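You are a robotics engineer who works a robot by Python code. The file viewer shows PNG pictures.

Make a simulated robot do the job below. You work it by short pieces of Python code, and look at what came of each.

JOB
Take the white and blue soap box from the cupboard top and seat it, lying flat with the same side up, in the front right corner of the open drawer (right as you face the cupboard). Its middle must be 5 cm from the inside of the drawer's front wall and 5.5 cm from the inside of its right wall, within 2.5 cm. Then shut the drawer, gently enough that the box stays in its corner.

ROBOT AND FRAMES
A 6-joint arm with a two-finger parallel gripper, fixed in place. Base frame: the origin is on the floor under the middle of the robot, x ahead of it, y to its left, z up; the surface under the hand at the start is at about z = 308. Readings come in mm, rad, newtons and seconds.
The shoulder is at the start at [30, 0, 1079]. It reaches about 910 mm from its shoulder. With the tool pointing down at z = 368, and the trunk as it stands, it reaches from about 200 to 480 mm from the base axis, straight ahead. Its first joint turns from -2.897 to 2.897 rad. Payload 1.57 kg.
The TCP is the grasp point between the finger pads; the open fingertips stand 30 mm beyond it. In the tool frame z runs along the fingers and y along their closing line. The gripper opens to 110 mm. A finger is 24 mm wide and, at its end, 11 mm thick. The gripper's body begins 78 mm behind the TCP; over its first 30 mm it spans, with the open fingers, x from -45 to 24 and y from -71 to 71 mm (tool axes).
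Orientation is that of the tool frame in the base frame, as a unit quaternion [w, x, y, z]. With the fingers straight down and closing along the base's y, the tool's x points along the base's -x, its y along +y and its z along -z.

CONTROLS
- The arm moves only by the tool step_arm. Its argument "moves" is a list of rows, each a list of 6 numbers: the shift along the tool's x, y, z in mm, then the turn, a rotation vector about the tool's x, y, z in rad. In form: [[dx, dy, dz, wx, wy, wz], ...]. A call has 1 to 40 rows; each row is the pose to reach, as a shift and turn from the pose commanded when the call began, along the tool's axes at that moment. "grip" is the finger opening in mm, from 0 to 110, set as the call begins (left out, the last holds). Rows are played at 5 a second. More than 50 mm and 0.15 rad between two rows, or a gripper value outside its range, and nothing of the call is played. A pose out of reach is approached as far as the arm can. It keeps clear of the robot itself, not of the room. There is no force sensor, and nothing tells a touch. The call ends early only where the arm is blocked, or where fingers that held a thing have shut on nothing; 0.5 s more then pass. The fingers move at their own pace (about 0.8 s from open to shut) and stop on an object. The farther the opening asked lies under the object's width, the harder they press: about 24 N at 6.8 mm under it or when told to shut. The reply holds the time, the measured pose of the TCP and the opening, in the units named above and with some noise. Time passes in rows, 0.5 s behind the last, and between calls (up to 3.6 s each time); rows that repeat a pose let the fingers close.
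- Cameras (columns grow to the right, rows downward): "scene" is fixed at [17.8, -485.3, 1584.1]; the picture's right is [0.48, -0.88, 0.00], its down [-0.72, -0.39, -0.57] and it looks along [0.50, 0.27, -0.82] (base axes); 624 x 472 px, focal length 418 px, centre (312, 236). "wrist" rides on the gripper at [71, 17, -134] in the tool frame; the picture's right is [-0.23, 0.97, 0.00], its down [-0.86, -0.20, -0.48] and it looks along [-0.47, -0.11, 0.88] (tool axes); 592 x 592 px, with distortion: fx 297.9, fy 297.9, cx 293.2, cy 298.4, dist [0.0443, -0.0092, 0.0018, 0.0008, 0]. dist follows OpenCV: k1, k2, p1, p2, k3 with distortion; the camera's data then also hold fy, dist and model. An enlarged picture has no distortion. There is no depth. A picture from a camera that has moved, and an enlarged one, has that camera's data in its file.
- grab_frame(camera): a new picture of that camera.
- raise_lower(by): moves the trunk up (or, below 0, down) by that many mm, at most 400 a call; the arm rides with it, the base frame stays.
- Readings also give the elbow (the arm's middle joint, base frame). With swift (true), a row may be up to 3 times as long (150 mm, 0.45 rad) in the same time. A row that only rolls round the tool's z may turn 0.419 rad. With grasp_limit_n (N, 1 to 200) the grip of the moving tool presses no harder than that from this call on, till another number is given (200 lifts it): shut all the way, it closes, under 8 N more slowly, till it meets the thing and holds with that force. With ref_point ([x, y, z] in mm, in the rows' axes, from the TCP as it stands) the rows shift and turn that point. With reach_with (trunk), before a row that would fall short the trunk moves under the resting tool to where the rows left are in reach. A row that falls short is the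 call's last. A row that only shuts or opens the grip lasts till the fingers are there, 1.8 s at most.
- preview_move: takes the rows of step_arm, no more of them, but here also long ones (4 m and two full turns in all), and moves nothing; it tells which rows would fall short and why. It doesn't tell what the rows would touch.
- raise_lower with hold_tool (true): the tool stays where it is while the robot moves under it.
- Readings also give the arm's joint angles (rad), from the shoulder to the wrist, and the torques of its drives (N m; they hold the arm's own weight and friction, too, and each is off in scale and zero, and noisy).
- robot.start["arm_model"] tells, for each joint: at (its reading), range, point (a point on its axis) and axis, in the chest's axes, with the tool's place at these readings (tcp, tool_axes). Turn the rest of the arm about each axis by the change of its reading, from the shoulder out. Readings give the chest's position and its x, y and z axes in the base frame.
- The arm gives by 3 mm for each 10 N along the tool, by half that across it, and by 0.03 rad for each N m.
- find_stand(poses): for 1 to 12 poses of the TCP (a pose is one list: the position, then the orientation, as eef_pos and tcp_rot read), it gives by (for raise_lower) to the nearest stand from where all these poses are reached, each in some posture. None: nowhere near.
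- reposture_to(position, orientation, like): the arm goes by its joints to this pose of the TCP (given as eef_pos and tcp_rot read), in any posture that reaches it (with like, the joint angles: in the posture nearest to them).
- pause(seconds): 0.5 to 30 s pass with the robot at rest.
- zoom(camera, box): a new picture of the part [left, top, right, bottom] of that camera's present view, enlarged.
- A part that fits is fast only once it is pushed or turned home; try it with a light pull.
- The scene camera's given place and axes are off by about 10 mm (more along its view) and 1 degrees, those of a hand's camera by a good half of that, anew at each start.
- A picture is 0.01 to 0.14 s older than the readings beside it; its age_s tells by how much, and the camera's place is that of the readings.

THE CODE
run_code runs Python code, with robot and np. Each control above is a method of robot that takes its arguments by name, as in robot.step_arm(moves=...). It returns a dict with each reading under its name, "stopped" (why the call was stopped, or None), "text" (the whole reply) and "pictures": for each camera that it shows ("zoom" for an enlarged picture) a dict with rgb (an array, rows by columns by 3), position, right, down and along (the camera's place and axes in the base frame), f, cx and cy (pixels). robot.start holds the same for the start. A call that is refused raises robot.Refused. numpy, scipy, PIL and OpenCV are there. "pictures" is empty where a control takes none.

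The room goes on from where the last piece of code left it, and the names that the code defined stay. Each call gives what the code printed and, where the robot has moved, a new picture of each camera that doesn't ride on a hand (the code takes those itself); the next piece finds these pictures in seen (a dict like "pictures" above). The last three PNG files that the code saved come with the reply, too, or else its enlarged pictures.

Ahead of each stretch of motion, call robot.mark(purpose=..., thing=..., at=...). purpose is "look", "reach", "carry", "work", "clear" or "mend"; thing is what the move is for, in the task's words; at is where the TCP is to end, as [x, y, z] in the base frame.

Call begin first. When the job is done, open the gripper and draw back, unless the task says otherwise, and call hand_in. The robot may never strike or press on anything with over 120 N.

Request:
begin()

```text
The code runs in /workdir/runs/start0.
clock: 0.0
eef_pos: [482.5, 93.1, 1171.8]
tcp_rot: [0.0, 0.0, 1.0, -0.001]
finger_gap: 110.2
joint angles: [-0.201, 0.323, 0.0, 1.293, -0.585, 1.845, -0.384]
joint torques: [0.07, -14.59, 0.27, -7.8, 0.0, 0.03, -0.03]
elbow: [170.5, 30.6, 1392.9]
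trunk travel left (down, up): [-72.0, 518.0]
chest position: [0.1, 0.0, 1079.5]
chest axes: [[1.0, 0.0, 0.0], [0.0, 1.0, 0.0], [0.0, 0.0, 1.0]]
at 0 s; pictures: scene
```

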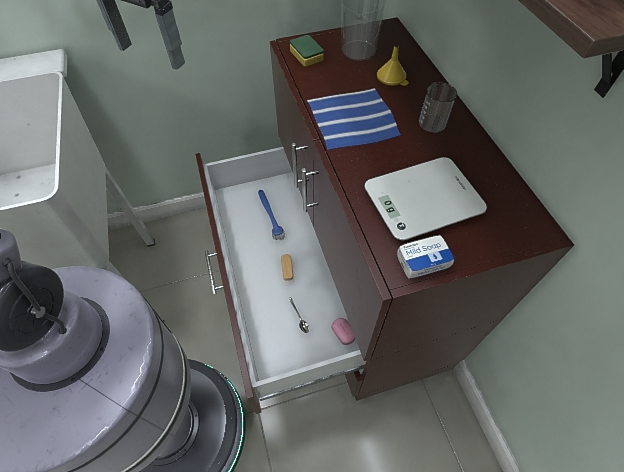

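```python
import json
from PIL import Image
s=robot.start
print({k:(v if k!='pictures' else None) for k,v in s.items()})
for k,p in s['pictures'].items(): print(k,{a:b for a,b in p.items() if a!='rgb'})
w=robot.grab_frame(camera='wrist')
print(w['text'])
w0=w['pictures']['wrist']
print({a:b for a,b in w0.items() if a!='rgb'})
Image.fromarray(w0['rgb']).resize((1184,1184),Image.LANCZOS).save('w0.png')
sc0=s['pictures']['scene']
Image.fromarray(sc0['rgb']).resize((1248,944),Image.LANCZOS).save('s0.png')
```

```text
{'stopped': None, 'text': 'clock: 0.0\neef_pos: [482.5, 93.1, 1171.8]\ntcp_rot: [0.0, 0.0, 1.0, -0.001]\nfinger_gap: 110.2\njoint angles: [-0.201, 0.323, 0.0, 1.293, -0.585, 1.845, -0.384]\njoint torques: [0.07, -14.59, 0.27, -7.8, 0.0, 0.03, -0.03]\nelbow: [170.5, 30.6, 1392.9]\ntrunk travel left (down, up): [-72.0, 518.0]\nchest position: [0.1, 0.0, 1079.5]\nchest axes: [[1.0, 0.0, 0.0], [0.0, 1.0, 0.0], [0.0, 0.0, 1.0]]', 'clock': 0.0, 'eef_pos': [482.5, 93.1, 1171.8], 'tcp_rot': [0.0, 0.0, 1.0, -0.001], 'finger_gap': 110.2, 'joint angles': [-0.201, 0.323, 0.0, 1.293, -0.585, 1.845, -0.384], 'joint torques': [0.07, -14.59, 0.27, -7.8, 0.0, 0.03, -0.03], 'elbow': [170.5, 30.6, 1392.9], 'trunk travel left (down, up)': [-72.0, 518.0], 'chest position': [0.1, 0.0, 1079.5], 'chest axes': [[1.0, 0.0, 0.0], [0.0, 1.0, 0.0], [0.0, 0.0, 1.0]], 'pictures': None, 'arm_model': {'at': [-0.20019, 0.32376, 0.0, 1.29364, -0.58381, 1.84569, -0.3838], 'range': [[-2.86234, 2.86234], [-1.46608, 2.05949], [0.0, 0.0], [0.03491, 2.56563], [-2.86234, 2.86234], [-2.86234, 2.86234], [-3.00197, 3.00197]], 'point': [[30.0, 0.0, -161.9], [30.0, 0.0, 0.0], [62.1, 6.5, 97.6], [170.9, 28.6, 313.8], [271.8, 49.1, 345.5], [482.7, 91.9, 335.5], [482.7, 91.9, 265.5]], 'axis': [[0.0, 0.0, -1.0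], [-0.1989, 0.98, 0.0], [0.0, 0.0, 0.0], [-0.1989, 0.98, 0.0], [0.979, 0.1986, -0.0465], [0.3242, 0.803, -0.5001], [0.0001, 0.0001, -1.0]], 'slides': [False, False, False, False, False, False, False], 'tcp': [482.7, 91.9, 92.5], 'tool_axes': [[-1.0, -0.0002, -0.0001], [-0.0002, 1.0, 0.0001], [0.0001, 0.0001, -1.0]]}}
scene {'position': array([  17.8, -485.3, 1584.1]), 'right': array([ 0.4769, -0.879 ,  0.    ]), 'down': array([-0.7201, -0.3907, -0.5733]), 'along': array([ 0.5039,  0.2734, -0.8193]), 'f': 418.4, 'cx': 312.0, 'cy': 236.0, 'age_s': 0.034}
wrist {'position': array([ 411.4,  108.9, 1303.9]), 'right': array([ 0.2277,  0.9738, -0.0014]), 'down': array([ 0.8547, -0.1991,  0.4795]), 'along': array([ 0.4666, -0.1104, -0.8776]), 'f': 297.9, 'cx': 293.2, 'cy': 298.4, 'fy': 297.9, 'dist': array([ 0.0443, -0.0092,  0.0018,  0.0008,  0.    ]), 'model': 'radial', 'age_s': 0.041}
taken
{'position': array([ 411.4,  108.9, 1303.9]), 'right': array([ 0.2277,  0.9738, -0.0014]), 'down': array([ 0.8547, -0.1991,  0.4795]), 'along': array([ 0.4666, -0.1104, -0.8776]), 'f': 297.9, 'cx': 293.2, 'cy': 298.4, 'fy': 297.9, 'dist': array([ 0.0443, -0.0092,  0.0018,  0.0008,  0.    ]), 'model': 'radial', 'age_s': 0.041}
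at 0 s; pictures: w0.png, s0.png
```

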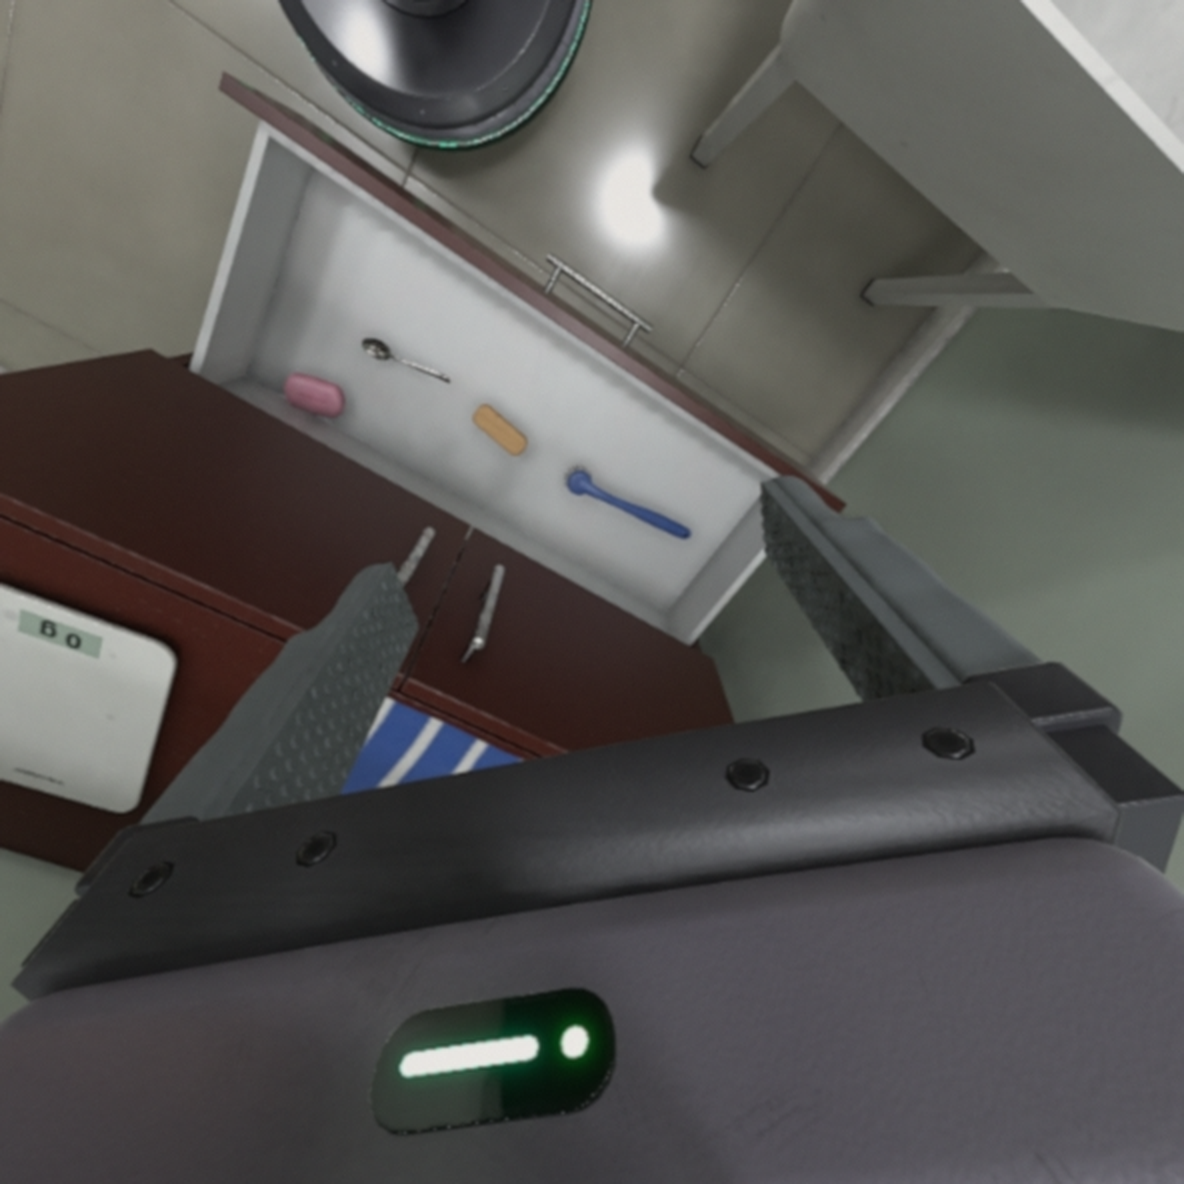

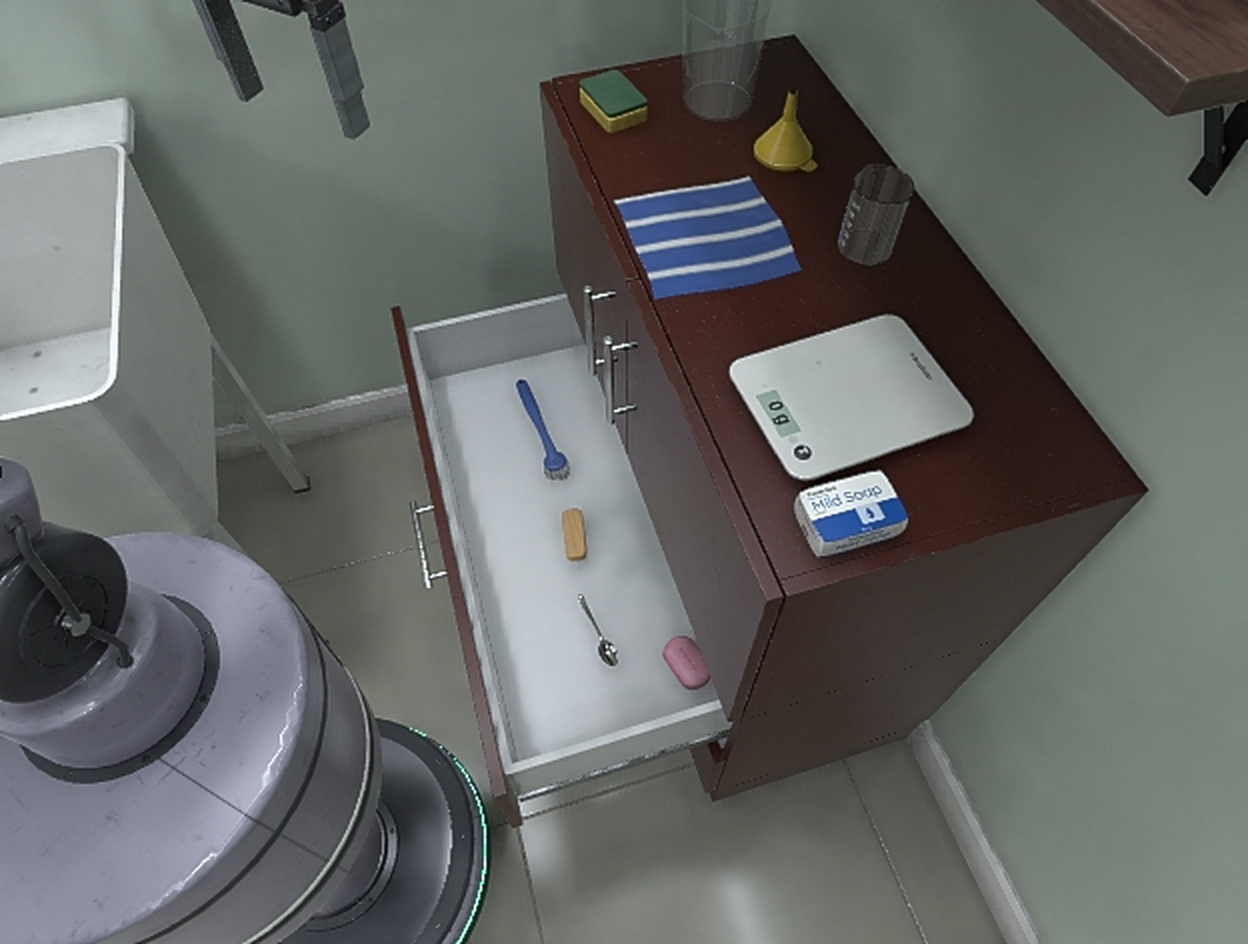

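```python
import cv2
from scipy.spatial.transform import Rotation as Rot
def ray(p,u,v):
    if 'dist' in p and p['dist'] is not None:
        K=np.array([[p['f'],0,p['cx']],[0,p.get('fy',p['f']),p['cy']],[0,0,1]])
        x,y=cv2.undistortPoints(np.array([[[u,v]]],float),K,np.array(p['dist'],float))[0,0]
    else:
        x=(u-p['cx'])/p['f'];y=(v-p['cy'])/p.get('fy',p['f'])
    d=x*np.array(p['right'])+y*np.array(p['down'])+np.array(p['along'])
    return np.array(p['position'],float),d/np.linalg.norm(d)
def onz(p,u,v,z):
    o,d=ray(p,u,v);return o+d*(z-o[2])/d[2]
def tri(*obs):
    A=np.zeros((3,3));b=np.zeros(3);rs=[ray(*o) for o in obs]
    for o,d in rs:
        M=np.eye(3)-np.outer(d,d);A+=M;b+=M@o
    X=np.linalg.solve(A,b)
    return X,[float(np.linalg.norm(np.cross(X-o,d))) for o,d in rs]
def proj(p,X):
    d=np.array(X,float)-p['position'];x=d@p['right']/(d@p['along']);y=d@p['down']/(d@p['along'])
    if 'dist' in p and p['dist'] is not None:
        k1,k2,p1,p2,k3=p['dist'];r=x*x+y*y;f=1+k1*r+k2*r*r+k3*r**3
        x,y=x*f+2*p1*x*y+p2*(r+2*x*x),y*f+p1*(r+2*y*y)+2*p2*x*y
    return np.array([p['cx']+p['f']*x,p['cy']+p.get('fy',p['f'])*y])
def Z(cam,box,name):
    r=robot.zoom(camera=cam,box=box);p=r['pictures']['zoom']
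    Image.fromarray(p['rgb']).save(name+'.png');print(name,p['rgb'].shape,{a:b for a,b in p.items() if a!='rgb'});return p
za=Z('scene',[380,215,480,315],'za')
zb=Z('scene',[230,310,380,430],'zb')
zc=Z('wrist',[60,20,260,220],'zc')
```

```text
za (472, 624, 3) {'position': array([  17.8, -485.3, 1584.1]), 'right': array([ 0.4769, -0.879 ,  0.    ]), 'down': array([-0.7201, -0.3907, -0.5733]), 'along': array([ 0.5039,  0.2734, -0.8193]), 'f': 1975.1, 'cx': -245.0, 'cy': 99.1, 'age_s': 0.034}
zb (472, 624, 3) {'position': array([  17.8, -485.3, 1584.1]), 'right': array([ 0.4769, -0.879 ,  0.    ]), 'down': array([-0.7201, -0.3907, -0.5733]), 'along': array([ 0.5039,  0.2734, -0.8193]), 'f': 1645.9, 'cx': 339.5, 'cy': -291.1, 'age_s': 0.034}
zc (592, 592, 3) {'position': array([ 411.4,  108.9, 1303.9]), 'right': array([ 0.2277,  0.9738, -0.0014]), 'down': array([ 0.8547, -0.1991,  0.4795]), 'along': array([ 0.4666, -0.1104, -0.8776]), 'f': 901.5, 'cx': 690.4, 'cy': 823.2, 'age_s': 0.041}
at 0 s; pictures: za.png, zb.png, zc.png
```

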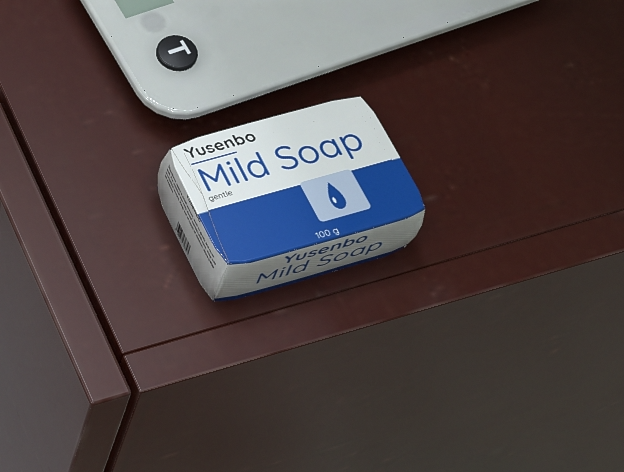

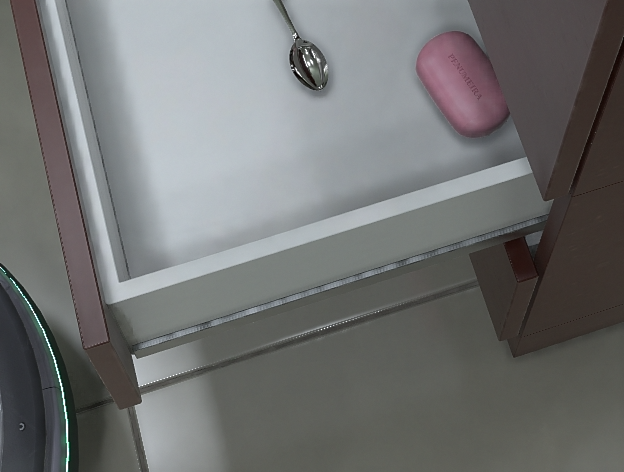

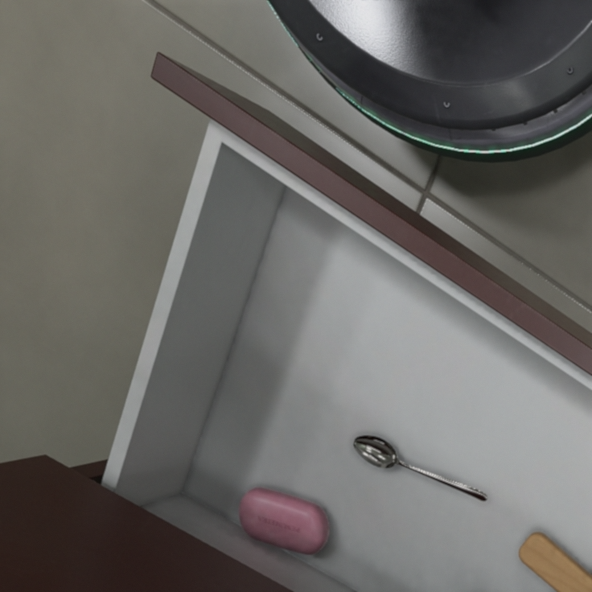

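```python
zd=Z('scene',[170,130,330,310],'zd')
ze=Z('wrist',[240,100,460,340],'ze')
zf=Z('wrist',[0,220,270,440],'zf')
```

```text
zd (472, 624, 3) {'position': array([  17.8, -485.3, 1584.1]), 'right': array([ 0.4769, -0.879 ,  0.    ]), 'down': array([-0.7201, -0.3907, -0.5733]), 'along': array([ 0.5039,  0.2734, -0.8193]), 'f': 1097.3, 'cx': 474.6, 'cy': 278.0, 'age_s': 0.034}
ze (592, 592, 3) {'position': array([ 411.4,  108.9, 1303.9]), 'right': array([ 0.2277,  0.9738, -0.0014]), 'down': array([ 0.8547, -0.1991,  0.4795]), 'along': array([ 0.4666, -0.1104, -0.8776]), 'f': 744.1, 'cx': 157.0, 'cy': 488.3, 'age_s': 0.041}
zf (592, 592, 3) {'position': array([ 411.4,  108.9, 1303.9]), 'right': array([ 0.2277,  0.9738, -0.0014]), 'down': array([ 0.8547, -0.1991,  0.4795]), 'along': array([ 0.4666, -0.1104, -0.8776]), 'f': 674.7, 'cx': 643.9, 'cy': 226.1, 'age_s': 0.041}
at 0 s; pictures: zd.png, ze.png, zf.png
```

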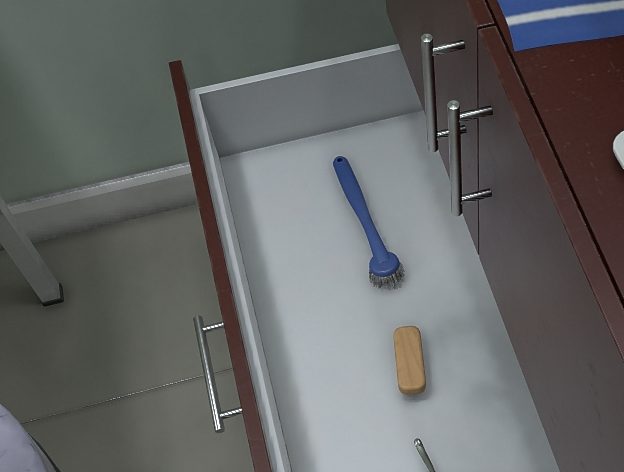

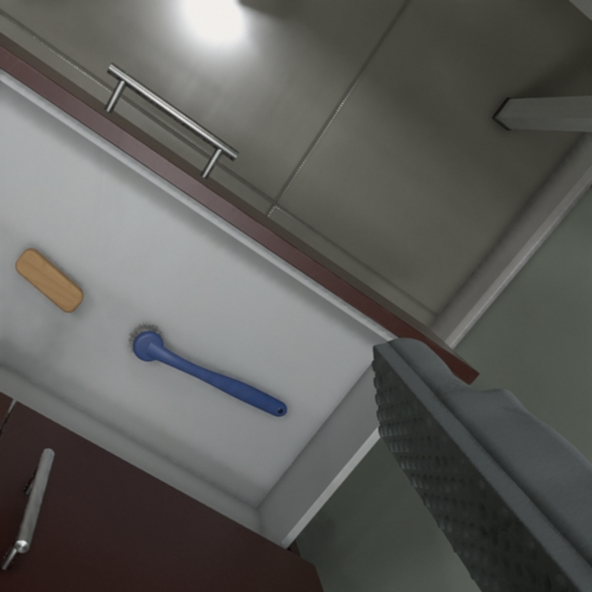

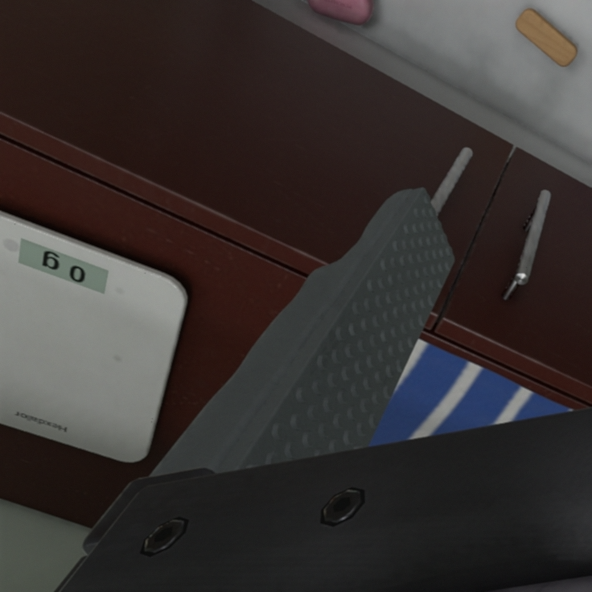

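```python
zg=Z('scene',[280,80,500,250],'zg')
zh=Z('scene',[185,235,265,305],'zh')
zi=Z('wrist',[255,105,345,195],'zi')
```

```text
zg (472, 624, 3) {'position': array([  17.8, -485.3, 1584.1]), 'right': array([ 0.4769, -0.879 ,  0.    ]), 'down': array([-0.7201, -0.3907, -0.5733]), 'along': array([ 0.5039,  0.2734, -0.8193]), 'f': 1161.8, 'cx': 95.4, 'cy': 433.1, 'age_s': 0.034}
zh (472, 624, 3) {'position': array([  17.8, -485.3, 1584.1]), 'right': array([ 0.4769, -0.879 ,  0.    ]), 'down': array([-0.7201, -0.3907, -0.5733]), 'along': array([ 0.5039,  0.2734, -0.8193]), 'f': 2821.5, 'cx': 898.6, 'cy': 6.7, 'age_s': 0.034}
zi (592, 592, 3) {'position': array([ 411.4,  108.9, 1303.9]), 'right': array([ 0.2277,  0.9738, -0.0014]), 'down': array([ 0.8547, -0.1991,  0.4795]), 'along': array([ 0.4666, -0.1104, -0.8776]), 'f': 1969.3, 'cx': 251.5, 'cy': 1266.9, 'age_s': 0.041}
at 0 s; pictures: zg.png, zh.png, zi.png
```

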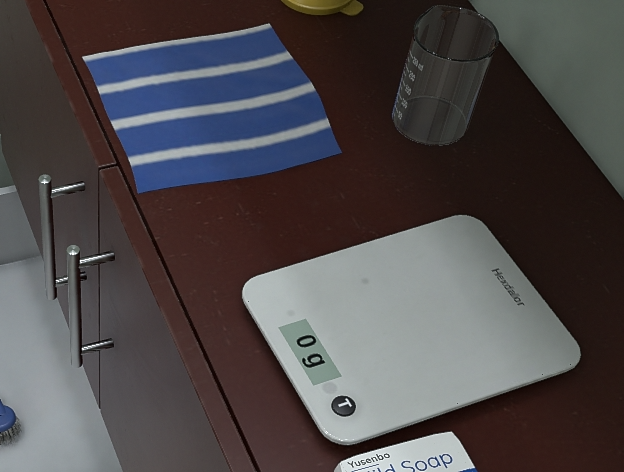

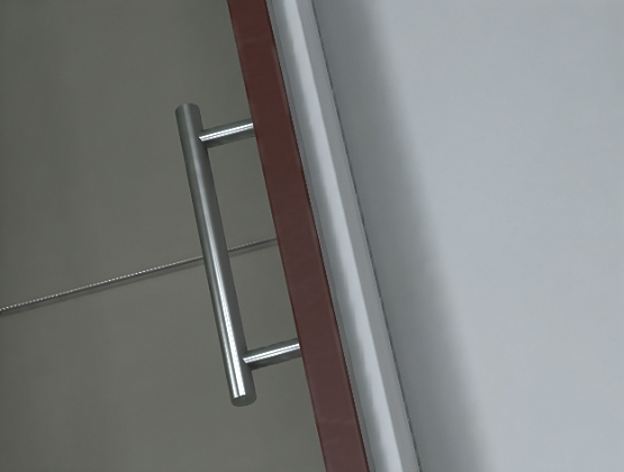

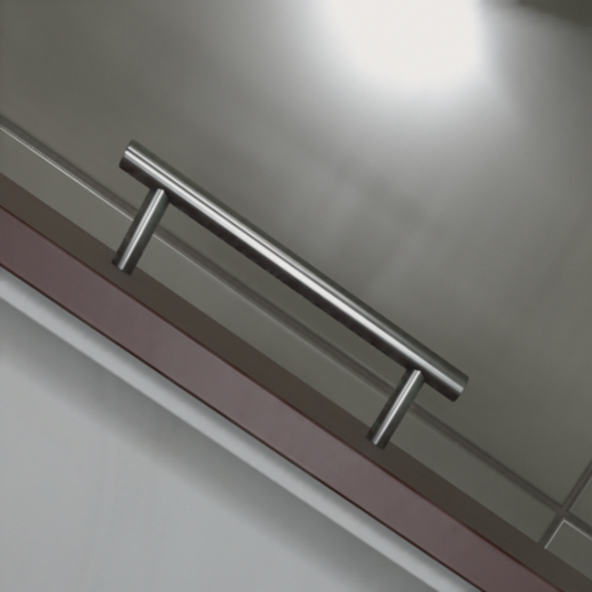

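```python
np.set_printoptions(precision=1,suppress=True)
M={
'front panel R outer top':((zb,83,348),(zc,158,52)),
'front panel R inner top':((zb,109,342),(zc,151,77)),
'inner corner top R':((zb,119,283),(zc,222,141)),
'outer corner top R':((zb,108,304),(zc,209,124)),
'spoon bowl':((zb,310,66),(zc,375,451)),
'spoon end':((zd,418,441),(zc,486,497)),
'pink':((zb,464,78),(zc,281,523)),
'brush hole':((zd,340,159),(ze,282,410)),
'wood':((zd,409,358),(ze,49,281)),
'handle R':((zh,243,401),(zi,126,153)),
'handle L':((zh,186,107),(zi,461,388)),
'panel L outer':((zd,168,62),(ze,479,374)),
'panel L inner':((zd,181,60),(ze,470,384)),
'doorhandle L top':((zd,427,38),(zf,522,278)),
'doorhandle L bot':((zd,433,149),(zf,545,193)),
'doorhandle R bot':((zd,457,213),(zf,468,151)),
'door gap bottom':((zd,479,254),(zf,514,146)),
'door gap top':((zg,99,168),(zf,440,317)),
'scale 0':((zg,306,342),(zf,78,274)),
'scale spot':((zg,365,281),(zf,117,358)),
'scale logo':((zg,508,287),(zf,41,421)),
'cloth corner':((zg,138,192),(zf,415,339)),
}
for k,v in M.items():
    X,e=tri(*v);print(k,X,np.round(e,1))
```

```text
front panel R outer top [ 168.4 -214.1  505.1] [5.7 5.7]
front panel R inner top [ 179.4 -226.2  503.9] [5.8 5.8]
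inner corner top R [ 217.6 -205.1  477.5] [6.3 6.3]
outer corner top R [ 204.6 -207.8  478.8] [3.9 3.9]
spoon bowl [ 448.1 -217.7  365.6] [8.2 8.2]
spoon end [ 513.8 -128.6  359.7] [8.6 8.6]
pink [ 489.5 -329.9  380.4] [9.4 9.4]
brush hole [822.9 176.8 404.7] [9.7 9.7]
wood [594.1 -71.6 395.1] [7.8 7.8]
handle R [390.7  61.  427.2] [3.9 3.9]
handle L [501.  171.5 442.3] [3.9 3.9]
panel L outer [749.  370.5 570.8] [3.7 3.7]
panel L inner [761.9 362.1 566.1] [5.3 5.3]
doorhandle L top [691.2 -61.2 842.2] [9. 9.]
doorhandle L bot [689.1 -62.5 685.5] [9. 9.]
doorhandle R bot [ 629.3 -125.4  679. ] [8.6 8.6]
door gap bottom [ 684.6 -121.3  536.4] [9.6 9.6]
door gap top [ 687.3 -119.7  883.2] [9.1 9.1]
scale 0 [ 582.8 -355.4  895.2] [8.3 8.3]
scale spot [ 658.9 -373.1  897.2] [9.7 9.7]
scale logo [ 704.3 -474.2  898. ] [10.5 10.5]
cloth corner [ 706.8 -153.7  863.4] [1. 1.]
at 0 s; pictures: none, as the robot has not moved
```

```python
zj=Z('scene',[85,0,205,90],'zj')
zk=Z('scene',[255,0,415,120],'zk')
zl=Z('scene',[340,220,600,420],'zl')
```

```text
zj (472, 624, 3) {'position': array([  17.8, -485.3, 1584.1]), 'right': array([ 0.5, -0.9,  0. ]), 'down': array([-0.7, -0.4, -0.6]), 'along': array([ 0.5,  0.3, -0.8]), 'f': 2175.9, 'cx': 1180.4, 'cy': 1227.2, 'age_s': 0.034}
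zk (472, 624, 3) {'position': array([  17.8, -485.3, 1584.1]), 'right': array([ 0.5, -0.9,  0. ]), 'down': array([-0.7, -0.4, -0.6]), 'along': array([ 0.5,  0.3, -0.8]), 'f': 1632.0, 'cx': 222.3, 'cy': 920.4, 'age_s': 0.034}
zl (472, 624, 3) {'position': array([  17.8, -485.3, 1584.1]), 'right': array([ 0.5, -0.9,  0. ]), 'down': array([-0.7, -0.4, -0.6]), 'along': array([ 0.5,  0.3, -0.8]), 'f': 987.5, 'cx': -60.9, 'cy': 37.8, 'age_s': 0.034}
at 0 s; pictures: zj.png, zk.png, zl.png
```

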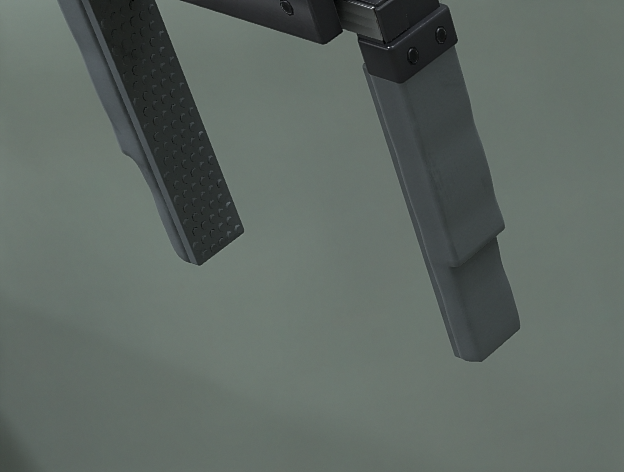

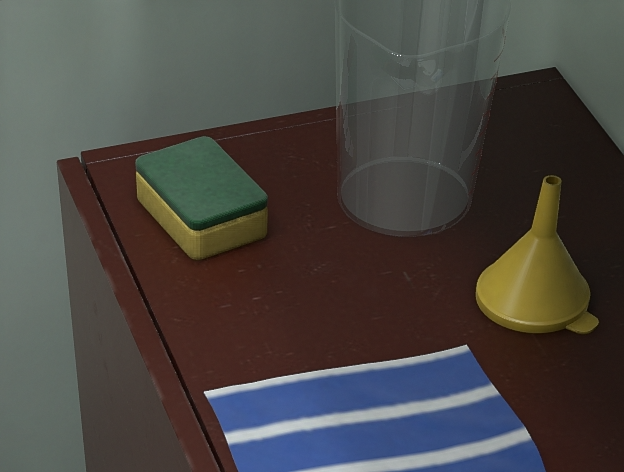

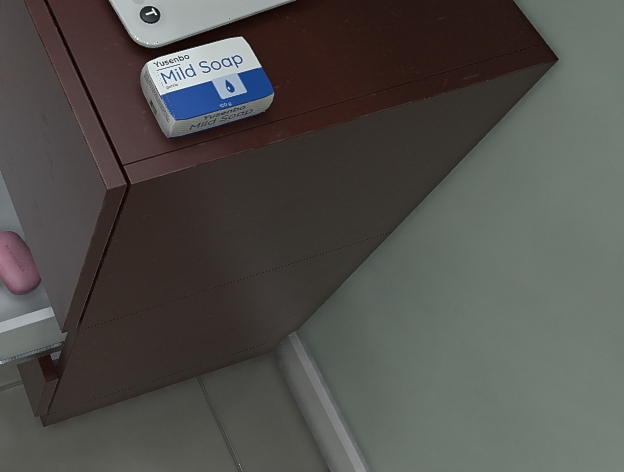

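```python
from scipy.optimize import least_squares
def is_scene(p): return abs(p['position'][2]-1584.1)<0.2 and abs(p['position'][0]-17.8)<0.2
def corr(p,P):
    k='s' if is_scene(p) else 'c'
    R=np.array([p['right'],p['down'],p['along']]).T
    R2=R@Rot.from_rotvec([P[k+'rx'],P[k+'ry'],P[k+'rz']]).as_matrix()
    q=dict(p);q['position']=np.array(p['position'])+R@np.array([P[k+'tx'],P[k+'ty'],P[k+'tz']])
    q['right'],q['down'],q['along']=R2.T
    return q
def cup(P,u,w,z):
    t=P['th'];a=np.array([np.cos(t),np.sin(t),0]);n=np.array([np.sin(t),-np.cos(t),0])
    return np.array([P['x0'],P['y0'],0])+u*a+w*n+np.array([0,0,z])
def uncup(P,X):
    t=P['th'];a=np.array([np.cos(t),np.sin(t),0]);n=np.array([np.sin(t),-np.cos(t),0])
    d=np.array(X)-np.array([P['x0'],P['y0'],0]);return np.array([d@a,d@n,d[2]])
P0=dict(x0=410,y0=-420,th=0.785,W=850,D=400,H=860,g=2,t=20,Hd=858,Hb=500,E=320,Hp=490,L=160,wh=-370,zh=400,ui=40,wi=-310,Hw=440,Hf=308,wb=30,tp=18,uo=28)
for k in 'sc':
    for j in ['rx','ry','rz','tx','ty','tz']:P0[k+j]=0.
prior={'srx':(0,.012),'sry':(0,.012),'srz':(0,.012),'stx':(0,7),'sty':(0,7),'stz':(0,12),'crx':(0,.007),'cry':(0,.007),'crz':(0,.007),'ctx':(0,4),'cty':(0,4),'ctz':(0,6),'Hf':(308,8)}
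OBS=[
('cup(P,0,0,H)',[(za,137,391),(zl,130,183)]),
('cup(P,0,D,H)',[(zl,559,60)]),
('cup(P,W,0,H)',[(zk,81,152)]),
('cup(P,W,D,H)',[(zk,555,67)]),
('cup(P,0,0,0)',[(zb,514,356),(zl,44,426)]),
('cup(P,g,-t,Hd)',[(za,91,402)]),
('cup(P,W-g,-t,Hd)',[(zk,57,161)]),
('cup(P,g,-t,Hb)',[(zb,544,200),(zc,46,455)]),
('cup(P,W/2,-t,Hb)',M['door gap bottom']),
('cup(P,W/2,-t,Hd)',M['door gap top']),
('cup(P,g,-t-E,Hp)',M['front panel R outer top']),
('cup(P,g,-t-E+tp,Hp)',M['front panel R inner top']),
('cup(P,W-g,-t-E,Hp)',M['panel L outer']),
('cup(P,W-g,-t-E+tp,Hp)',M['panel L inner']),
('cup(P,W/2-L/2,wh,zh)',M['handle R']),
('cup(P,W/2+L/2,wh,zh)',M['handle L']),
('cup(P,ui,wi,Hw)',M['inner corner top R']),
('cup(P,ui,wi,Hf)',[(zc,286,187)]),
('cup(P,ui,wb,Hf)',[(zc,183,493)]),
('cup(P,W-ui,wb,Hf)',[(ze,258,508)]),
('cup(P,W-ui,wi,Hw)',[(zd,199,94)]),
('cup(P,W-ui,wi,Hf)',[(zd,220,157)]),
('cup(P,uo,-t-E+tp,Hw)',M['outer corner top R']),
('np.array([482.6-fw,92.5+55,1141.9])',[(zj,199,265,6),(ze,374,347,6)]),
('np.array([482.6+fw,92.5+55,1141.9])',[(zj,244,232,6),(ze,380,433,6)]),
]
P0['fw']=11.5
def addfree(name,obs,X=None):
    if X is None: X,_=tri(*[o[:3] for o in obs])
    for i,c in enumerate('xyz'):P0[name+c]=X[i]
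    OBS.append((f'np.array([{name}x,{name}y,{name}z])',list(obs)))
for nm,k in [('spb','spoon bowl'),('spe','spoon end'),('pink','pink'),('bh','brush hole'),('wood','wood'),('dlt','doorhandle L top'),('s0','scale 0'),('ssp','scale spot'),('slo','scale logo')]:
    addfree(nm,M[k])
def solve(verbose=True):
    keys=list(P0);code=[compile(e,'e','eval') for e,_ in OBS]
    def res(x,show=False):
        P=dict(zip(keys,x));env=dict(P);env.update(P=P,cup=cup,np=np,G=globals());r=[];cache={}
        for c,(e,obs) in zip(code,OBS):
            X=eval(c,env);rr=[]
            for o in obs:
                if id(o[0]) not in cache: cache[id(o[0])]=corr(o[0],P)
                d=proj(cache[id(o[0])],X)-np.array(o[1:3]);rr.append(d)
                r+=list(d/(o[3] if len(o)>3 else 1.5))
            if show:print(e,np.array(rr).ravel())
        for k,(m,sg) in prior.items():r.append((P[k]-m)/sg)
        return np.array(r)
    x0=np.array([P0[k] for k in keys],float)
    sc=np.array([0.001 if (k in('th','bth') or k[1:] in('rx','ry','rz')) else 1 for k in keys])
    so=least_squares(res,x0,x_scale=sc,loss='soft_l1')
    if verbose:res(so.x,True)
    cov=np.linalg.pinv((so.jac*sc).T@(so.jac*sc));sd=np.sqrt(np.diag(cov))*sc
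    print(', '.join(f'{k}={v:.4g}±{e:.2g}' for k,v,e in zip(keys,so.x,sd)))
    return dict(zip(keys,so.x))
P=solve()
```

```text
cup(P,0,0,H) [ 0.5 -0.   0.3  0.7]
cup(P,0,D,H) [-0.7 -1.5]
cup(P,W,0,H) [-0.6  0.2]
cup(P,W,D,H) [0.3 0.1]
cup(P,0,0,0) [-0.1  0.3 -0.3  0.2]
cup(P,g,-t,Hd) [-0.1  0.7]
cup(P,W-g,-t,Hd) [ 0.  -1.3]
cup(P,g,-t,Hb) [ 0.3  0.1 -0.7  0.8]
cup(P,W/2,-t,Hb) [0.3 1.6 1.2 0.3]
cup(P,W/2,-t,Hd) [-0.2  0.2  0.3 -0.4]
cup(P,g,-t-E,Hp) [-0.1  0.1 -0.1  0.6]
cup(P,g,-t-E+tp,Hp) [ 0.8 -2.4 -0.2  2.3]
cup(P,W-g,-t-E,Hp) [ 0.8  0.4  1.3 -0.9]
cup(P,W-g,-t-E+tp,Hp) [ 0.4 -0.3 -0.2  1.2]
cup(P,W/2-L/2,wh,zh) [ 0.2 -1.9 -0.7 -1.3]
cup(P,W/2+L/2,wh,zh) [0.5 1.5 0.4 0.3]
cup(P,ui,wi,Hw) [ 0.3 -0.5 -0.9  1.7]
cup(P,ui,wi,Hf) [  4.2 -15.9]
cup(P,ui,wb,Hf) [-1.4 -0.5]
cup(P,W-ui,wb,Hf) [-0.6 -0.3]
cup(P,W-ui,wi,Hw) [ 0.4 -0.2]
cup(P,W-ui,wi,Hf) [-0.9  0. ]
cup(P,uo,-t-E+tp,Hw) [-2.6  0.6  2.6 -7.8]
np.array([482.6-fw,92.5+55,1141.9]) [-0.6 -0.7 -1.8 -0.4]
np.array([482.6+fw,92.5+55,1141.9]) [-1.9 -0.7  0.4  0. ]
np.array([spbx,spby,spbz]) [-0.2  0.1 -0.1  0.3]
np.array([spex,spey,spez]) [-0.7  0.5 -0.2  0.6]
np.array([pinkx,pinky,pinkz]) [-0.2  0.1 -0.1  0.3]
np.array([bhx,bhy,bhz]) [-0.6  0.5 -0.1  0.7]
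np.array([woodx,woody,woodz]) [ 0.1 -0.   0.  -0.1]
np.array([dltx,dlty,dltz]) [-0.2  0.2 -0.   0.2]
np.array([s0x,s0y,s0z]) [ 0.3 -0.4  0.  -0.5]
np.array([sspx,sspy,sspz]) [ 0. -0.  0. -0.]
np.array([slox,sloy,sloz]) [-0.   0.   0.   0.1]
x0=387±3.9, y0=-458±4.5, th=0.7866±0.0056, W=902.5±6.1, D=401.2±2.8, H=858.7±2.3, g=1.462±0.73, t=19.3±0.72, Hd=857±2.5, Hb=481.9±4.1, E=317±1.8, Hp=475±4.1, L=168.4±1.4, wh=-375±1.9, zh=378.2±4.7, ui=43.52±1.2, wi=-306.4±1.7, Hw=444.9±4.4, Hf=306.8±4.9, wb=19.69±2.1, tp=17.75±1.1, uo=32.15±1.4, srx=-0.02282±0.0013, sry=-0.001349±0.0033, srz=0.01062±0.0047, stx=0.7238±4.4, sty=2.321±3.4, stz=-3.491±5.9, crx=0.0029±0.0024, cry=0.006082±0.0035, crz=-0.0007055±0.0049, ctx=0.5747±1.5, cty=-0.7478±1.1, ctz=-6.146±3.1, fw=11.23±0.95, spbx=439.2±3.1, spby=-224.4±3.6, spbz=315.7±5.5, spex=508.8±3.1, spey=-131.6±3.4, spez=303.9±6.5, pinkx=482.1±3.6, pinky=-341±4.1, pinkz=332.6±5.4, bhx=849.8±5.5, bhy=196.1±4.1, bhz=318.4±8.7, woodx=594.7±3.2, woody=-72.13±3.3, woodz=336.4±6.6, dltx=698.1±2.9, dlty=-64.13±2.9, dltz=811.2±3.3, s0x=579.9±3.4, s0y=-365.8±4.2, s0z=877.1±2.7, sspx=658.4±3.6, sspy=-384±4.4, sspz=877.7±2.8, slox=704.6±4.2, sloy=-486.9±5, sloz=878.3±2.9
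at 0 s; pictures: none, as the robot has not moved
```

```python
OBS=[o for o in OBS if o[0] not in('cup(P,ui,wi,Hf)','cup(P,uo,-t-E+tp,Hw)')]
OBS.append(('cup(P,uo,-t-E+tp,Hw)',[(zb,108,304)]))
P0.update(P);P=solve(False)
zm=Z('scene',[392,228,462,284],'zm')
Image.fromarray(zm['rgb']).resize((1248,944),Image.LANCZOS).save('zm.png')
q=corr(za,P)
for h in (25,30,35):
    print(h,[uncup(P,onz(q,u,v,P['H']+h)) for u,v in [(172,148),(361,96),(424,205),(228,265)]])
print([uncup(P,onz(q,u,v,P['H'])) for u,v in [(214,300),(405,248)]])
print('scale edge',[uncup(P,onz(q,u,v,P['H']+15)) for u,v in [(190,117),(530,3)]])
```

```text
x0=387.2±3.9, y0=-457.5±4.4, th=0.7862±0.0056, W=901.8±6, D=400.9±2.8, H=858.8±2.3, g=1.461±0.73, t=19.26±0.72, Hd=857±2.5, Hb=482.3±4.1, E=316.7±1.8, Hp=475.3±4.1, L=168.2±1.4, wh=-374.7±1.9, zh=378.7±4.7, ui=43.42±1.1, wi=-306.6±1.7, Hw=444.4±4.3, Hf=306±4.9, wb=20.46±2.2, tp=17.03±0.91, uo=32.61±1.4, srx=-0.02301±0.0013, sry=-0.001034±0.0033, srz=0.01088±0.0047, stx=0.2087±4.4, sty=1.769±3.3, stz=-2.919±5.8, crx=0.002394±0.0024, cry=0.006136±0.0035, crz=-0.00107±0.0049, ctx=0.6586±1.5, cty=-0.9458±1.1, ctz=-5.812±3, fw=11.22±0.96, spbx=439.6±3.1, spby=-224.2±3.5, spbz=316±5.5, spex=509.1±3, spey=-131.5±3.3, spez=304.2±6.5, pinkx=482.4±3.6, pinky=-340.7±4.1, pinkz=332.8±5.3, bhx=850.1±5.5, bhy=196.1±4.1, bhz=318.5±8.7, woodx=595±3.2, woody=-72.03±3.2, woodz=336.8±6.6, dltx=698.2±2.9, dlty=-63.95±2.9, dltz=811.4±3.3, s0x=580.1±3.4, s0y=-365.4±4.1, s0z=877.2±2.7, sspx=658.6±3.6, sspy=-383.6±4.3, sspz=877.8±2.7, slox=704.8±4.2, sloy=-486.5±4.9, sloz=878.4±2.8
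zm (472, 624, 3) {'position': array([  17.8, -485.3, 1584.1]), 'right': array([ 0.5, -0.9,  0. ]), 'down': array([-0.7, -0.4, -0.6]), 'along': array([ 0.5,  0.3, -0.8]), 'f': 3526.9, 'cx': -657.3, 'cy': 67.4, 'age_s': 0.034}
25 [array([ 88.9,  49.5, 883.8]), array([ 89.1, 136.9, 883.8]), array([ 32.7, 137. , 883.8]), array([ 30.8,  48.5, 883.8])]
30 [array([ 86.3,  47.4, 888.8]), array([ 86.5, 134.2, 888.8]), array([ 30.4, 134.3, 888.8]), array([ 28.6,  46.4, 888.8])]
35 [array([ 83.6,  45.4, 893.8]), array([ 83.8, 131.5, 893.8]), array([ 28.1, 131.6, 893.8]), array([ 26.3,  44.3, 893.8])]
[array([ 28.6,  46.4, 858.8]), array([ 27.4, 133.1, 858.8])]
scale edge [array([106.4,  67.4, 873.8]), array([117.2, 236.8, 873.8])]
at 0 s; pictures: zm.png
```

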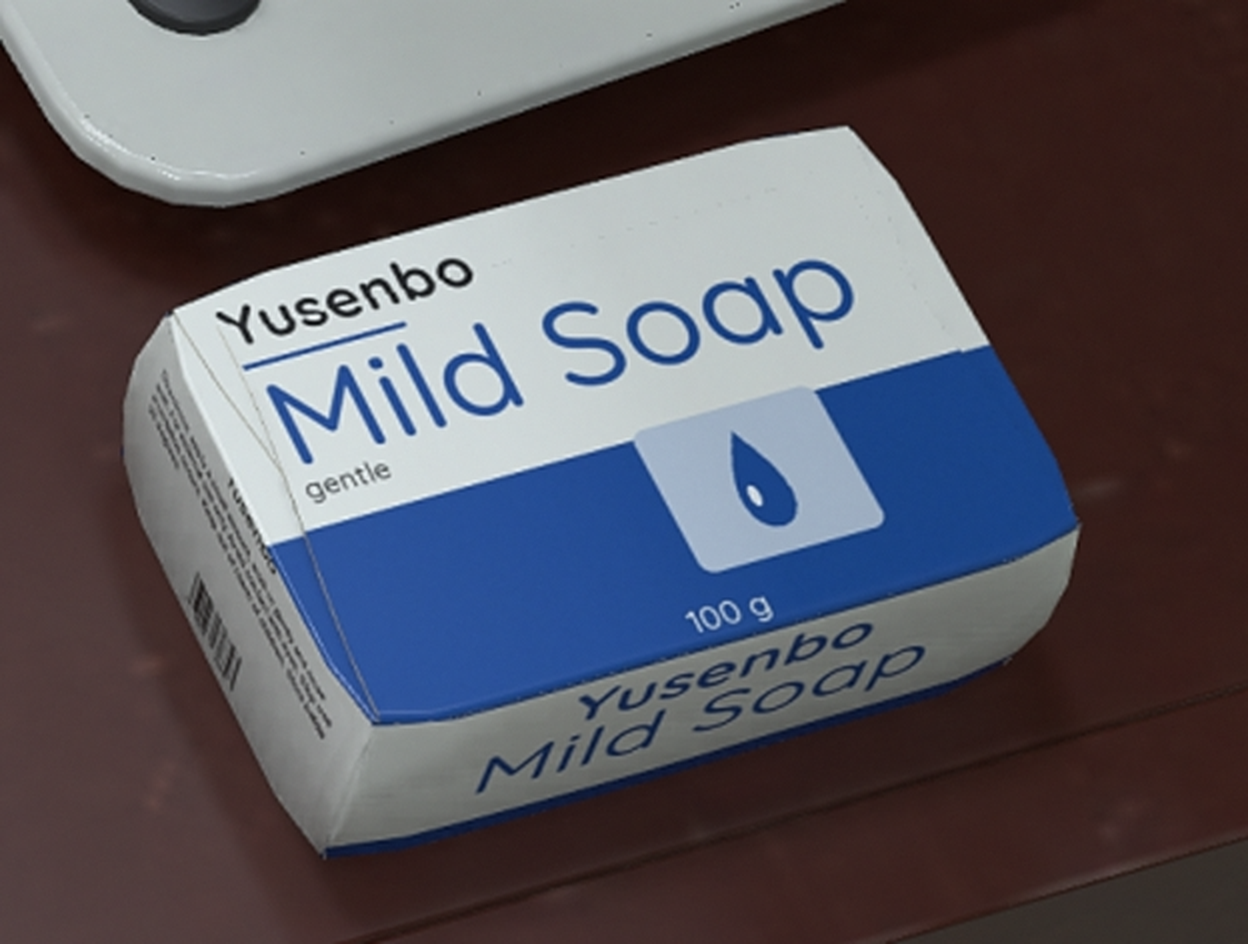

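```python
q=corr(sc0,P)
def onw(p,u,v,w):
    o,d=ray(p,u,v);o2=uncup(P,o);d2=uncup(P,o+d)-o2;return o2+d2*(w-o2[1])/d2[1]
print('bracket foot',onw(q,600,95,410),onw(q,605,55,410))
for w in (100,150,200,250,300): print('shelf corner',w,onw(q,586,57,w),onw(q,592,41,w),onw(q,520,0,w))
print('baseboard',uncup(P,onz(q,456,372,0)),uncup(P,onz(q,503,470,0)))
# hand plate in tool frame
R0=Rot.from_quat([0,1,-0.001,0]).as_matrix();T0=np.array([482.5,93.1,1171.8])
qw=corr(w0,P)
for (u,v) in [(990,680),(1120,815),(130,826),(15,975),(1060,662),(1122,712),(1184,797),(780,478),(870,520),(830,515)]:
    o,d=ray(qw,u/2,v/2);o=R0.T@(o-T0);d=R0.T@d
    print((u,v),'z=-78',o+d*(-78-o[2])/d[2],'x=24',o+d*(24-o[0])/d[0],'x=12',o+d*(12-o[0])/d[0])
AM=robot.start['arm_model']
def fk(qs,chest=1079.5):
    R=np.eye(3);t=np.zeros(3);pts=[]
    for i in range(7):
        p=np.array(AM['point'][i]);ax=np.array(AM['axis'][i])
        pts.append(R@p+t)
        if np.linalg.norm(ax)==0: continue
        Ri=Rot.from_rotvec(ax/np.linalg.norm(ax)*(qs[i]-AM['at'][i])).as_matrix()
        t=t+R@(p-Ri@p);R=R@Ri
    off=np.array([0,0,chest])
    return R@np.array(AM['tcp'])+t+off,R@np.array(AM['tool_axes']).T,np.array(pts)+off
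def ik(pos,R,q0,chest=1079.5):
    def f(x):
        p,Rr,_=fk(np.insert(x,2,0),chest);return np.r_[p-pos,300*Rot.from_matrix(Rr@R.T).as_rotvec()]
    s=least_squares(f,np.delete(q0,2));return np.insert(s.x,2,0),np.linalg.norm(s.fun)
def toolR(az,lean=0):
    # tool +x at azimuth az (deg); lean (deg): the wrist leans toward +x
    a=np.radians(az);x=np.array([np.cos(a),np.sin(a),0]);z=np.array([0,0,-1.]);l=np.radians(lean)
    z2=z*np.cos(l)-x*np.sin(l);x2=x*np.cos(l)+z*np.sin(l)
    return np.array([x2,np.cross(z2,x2),z2]).T
def quat(R):
    x,y,z,w=Rot.from_matrix(R).as_quat();return [w,x,y,z]
np.set_printoptions(precision=2,suppress=True)
qq=np.array(AM['at'])
for nm,c,R in [('pre',(56,80,1000),toolR(135,8)),('grasp',(56,85,897),toolR(135,8)),('out',(100,-200,950),toolR(90,8)),('above',(110,-245,560),toolR(45,8)),('place',(105,-250,345),toolR(45,8))]:
    qq,e=ik(cup(P,*c),R,qq);print(nm,cup(P,*c),qq,round(e,1),'elbow',uncup(P,fk(qq)[2][3]),'wrist',uncup(P,fk(qq)[2][5]))
print(robot.find_stand(poses=[list(cup(P,56,85,897))+quat(toolR(135,8)),list(cup(P,105,-250,345))+quat(toolR(45,8))])['text'])
```

```text
bracket foot [ 150.2  410.  1113.3] [ 184.6  410.  1168. ]
shelf corner 100 [ -21.9  100.  1354.5] [ -18.8  100.  1368.3] [  86.3  100.  1353.4]
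shelf corner 150 [  16.3  150.  1320.7] [  19.9  150.  1336.5] [ 140.3  150.  1319.5]
shelf corner 200 [  54.5  200.  1287. ] [  58.6  200.  1304.8] [ 194.4  200.  1285.6]
shelf corner 250 [  92.7  250.  1253.3] [  97.3  250.  1273.1] [ 248.4  250.  1251.8]
shelf corner 300 [ 131.   300.  1219.5] [ 136.   300.  1241.4] [ 302.4  300.  1217.9]
baseboard [-14.3 391.    0. ] [-348.2  387.1    0. ]
(990, 680) z=-78 [ 21.4  54.5 -78. ] x=24 [ 24.   52.7 -80.8] x=12 [ 12.   61.2 -67.5]
(1120, 815) z=-78 [ -5.6  72.8 -78. ] x=24 [ 24.   52.2 -99.7] x=12 [ 12.   60.6 -90.9]
(130, 826) z=-78 [ 22.9 -58.4 -78. ] x=24 [ 24.  -56.8 -79.3] x=12 [ 12.  -74.4 -65.6]
(15, 975) z=-78 [ -2.7 -94.  -78. ] x=24 [ 24.  -55.6 -98.3] x=12 [ 12.  -72.9 -89.2]
(1060, 662) z=-78 [ 22.4  62.1 -78. ] x=24 [ 24.   60.7 -79.8] x=12 [ 12.   71.1 -66.2]
(1122, 712) z=-78 [ 13.1  70.1 -78. ] x=24 [ 24.   60.7 -88.5] x=12 [ 12.  71. -77.]
(1184, 797) z=-78 [ -3.7  80.2 -78. ] x=24 [ 24.   57.8 -98.8] x=12 [ 12.   67.5 -89.8]
(780, 478) z=-78 [ 52.2  32.2 -78. ] x=24 [24.  51.5 -3.6] x=12 [12.  59.7 28. ]
(870, 520) z=-78 [ 45.5  41.  -78. ] x=24 [ 24.   58.8 -34.3] x=12 [ 12.   68.7 -10. ]
(830, 515) z=-78 [ 47.  37. -78.] x=24 [ 24.   53.7 -28.7] x=12 [12.  62.5 -3. ]
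pre [ 483.36 -474.38 1000.  ] [ 0.81  0.97  0.    0.73 -0.45  1.56 -0.48] 0.0 elbow [  63.92 -272.58 1243.89] wrist [  56.05   46.21 1240.64]
grasp [ 486.9  -477.91  897.  ] [ 0.81  1.06  0.    0.86 -0.35  1.26 -0.38] 0.0 elbow [  63.63 -258.28 1214.18] wrist [  56.05   51.2  1137.64]
out [ 316.29 -245.42  950.  ] [ 0.64  0.25  0.    2.17 -0.38  0.76  0.88] 0.0 elbow [  88.92 -458.62 1403.62] wrist [ 123.94 -223.87 1190.64]
above [ 291.51 -206.54  560.  ] [ 0.57  1.35  0.    1.92 -2.23  0.19  3.93] 0.0 elbow [ 144.63 -241.06 1119.51] wrist [ 143.8  -244.96  800.64]
place [ 284.44 -206.55  345.  ] [ 0.58  2.    0.    1.14 -1.4   0.16  3.1 ] 0.0 elbow [ 131.37 -285.84  902.42] wrist [ 138.81 -249.96  585.64]
by: 0.0
at 0 s; pictures: scene
```

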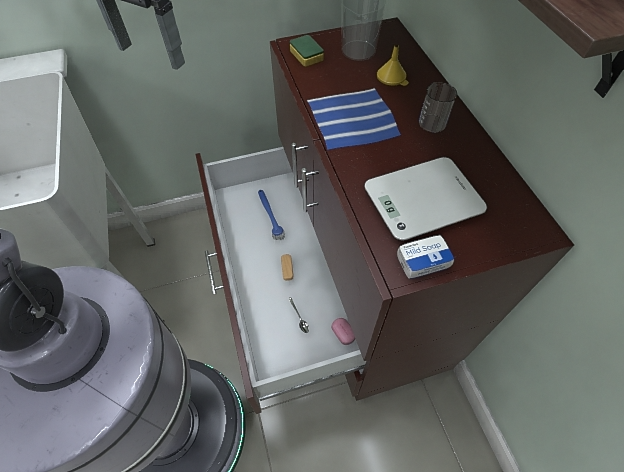

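```python
from scipy.spatial.transform import Slerp
from scipy.interpolate import PchipInterpolator
CP=np.array([482.6,92.6,1171.9]);CR=toolR(180)
AZ=np.degrees(P['th'])
def meas(r):
    w,x,y,z=r['tcp_rot'];return np.array(r['eef_pos']),Rot.from_quat([x,y,z,w]).as_matrix()
def path(wps,v=42,w=0.12,blend=40,ramp=3,start=None):
    """flowing path through (pos,R) waypoints, corners rounded, eased ends"""
    wps=[start or (CP,CR)]+list(wps)
    ps=np.array([p for p,_ in wps]);Rs=Rot.from_matrix([R for _,R in wps])
    seg=np.maximum(np.linalg.norm(np.diff(ps,axis=0),axis=1),(Rs[:-1].inv()*Rs[1:]).magnitude()*v/w)
    s=np.r_[0,np.cumsum(seg)];S=s[-1];sl=Slerp(s,Rs)
    n=1
    while True:
        k=np.arange(n);st=np.minimum(1,np.minimum(k+.7,n-k-.3)/ramp)
        if st.sum()*v>=S:break
        n+=1
    out=[]
    for si in np.cumsum(st)/st.sum()*S:
        si=min(si,S);b=min(blend,si,S-si);ss=np.clip(si+np.linspace(-b,b,15),0,S)
        out.append((np.array([np.interp(ss,s,ps[:,i]).mean() for i in range(3)]),sl(ss).mean().as_matrix()))
    return out
def rows(ps): return [[float(x) for x in np.r_[CR.T@(p-CP),Rot.from_matrix(CR.T@R).as_rotvec()]] for p,R in ps]
def go(ps,**kw):
    global CP,CR,last
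    last=r=robot.step_arm(moves=rows(ps),**kw)
    p,R=meas(r);print(r['text']);print('stopped',r['stopped'],'err',p-ps[-1][0],Rot.from_matrix(R@ps[-1][1].T).as_rotvec()*1000,'cup',uncup(P,p))
    if r['stopped'] is None: CP,CR=ps[-1]
    else: CP,CR=p,R
    return r
ps=path([(cup(P,56,83,981),toolR(AZ+90))])
pv=robot.preview_move(moves=rows(ps));print(len(ps),pv['text'])
```

```text
17 would fall short: row 16, 17 (row 16: the arm is stretched; short by 11.0 mm and 0.017 rad; the last pose is in reach with the trunk moved by 100.0 mm; with reach_with the robot looks for a place from which the rows are in reach)
at 0 s; pictures: scene
```

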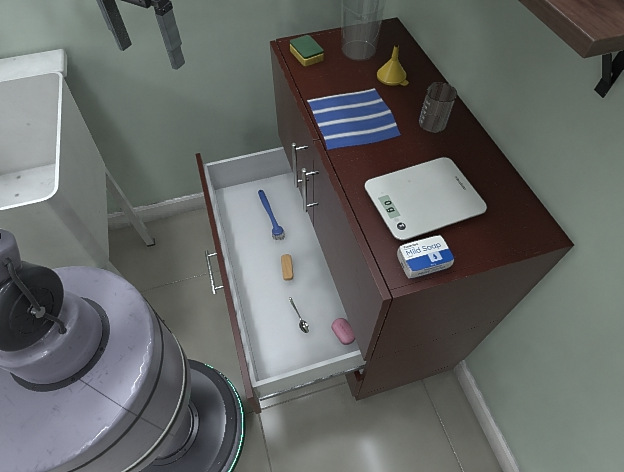

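```python
qq=np.array(AM['at'])
for c,l in [((56,81,897),0),((56,81,897),2),((56,81,897),4),((56,70,940),0),((56,50,975),0),((56,70,975),4)]:
    p=cup(P,*c);R=toolR(AZ+90,l)
    q_,e=ik(p,R,qq);print(c,l,q_,round(e,1),robot.preview_move(moves=rows([(p,R)]))['text'])
for l in (0,3,6):
    ws=[(cup(P,56,50,975),toolR(AZ+90,l)),(cup(P,56,81,897),toolR(AZ+90,l)),(cup(P,56,60,950),toolR(AZ+90,l)),(cup(P,90,-170,950),toolR(AZ+45,l)),(cup(P,110,-235,800),toolR(AZ,l)),(cup(P,110,-240,560),toolR(AZ,l)),(cup(P,108,-246,345),toolR(AZ,l))]
    print(l,robot.preview_move(moves=rows(ws))['text'])
```

```text
(56, 81, 897) 0 [ 0.81  1.27  0.    0.44 -0.53  1.72 -0.55] 0.0 every row is in reach
(56, 81, 897) 2 [ 0.81  1.19  0.    0.61 -0.46  1.56 -0.48] 0.0 every row is in reach
(56, 81, 897) 4 [ 0.81  1.13  0.    0.73 -0.41  1.44 -0.44] 0.0 every row is in reach
(56, 70, 940) 0 [ 0.81  1.14  0.    0.56 -0.53  1.73 -0.55] 0.0 every row is in reach
(56, 50, 975) 0 [ 0.81  1.    0.    0.75 -0.51  1.68 -0.53] 0.0 every row is in reach
(56, 70, 975) 4 [ 0.81  1.01  0.    0.71 -0.48  1.61 -0.5 ] 0.0 every row is in reach
0 every row is in reach
3 would fall short: row 6, 7 (row 6: joint 6 at its end (1 is at the shoulder); short by 96.0 mm and 0.017 rad; another posture of the arm reaches the last pose; with reach_with the robot looks for a place from which the rows are in reach)
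6 would fall short: row 6, 7 (row 6: joint 6 at its end (1 is at the shoulder); short by 96.0 mm and 0.017 rad; another posture of the arm reaches the last pose; with reach_with the robot looks for a place from which the rows are in reach)
at 0 s; pictures: scene
```

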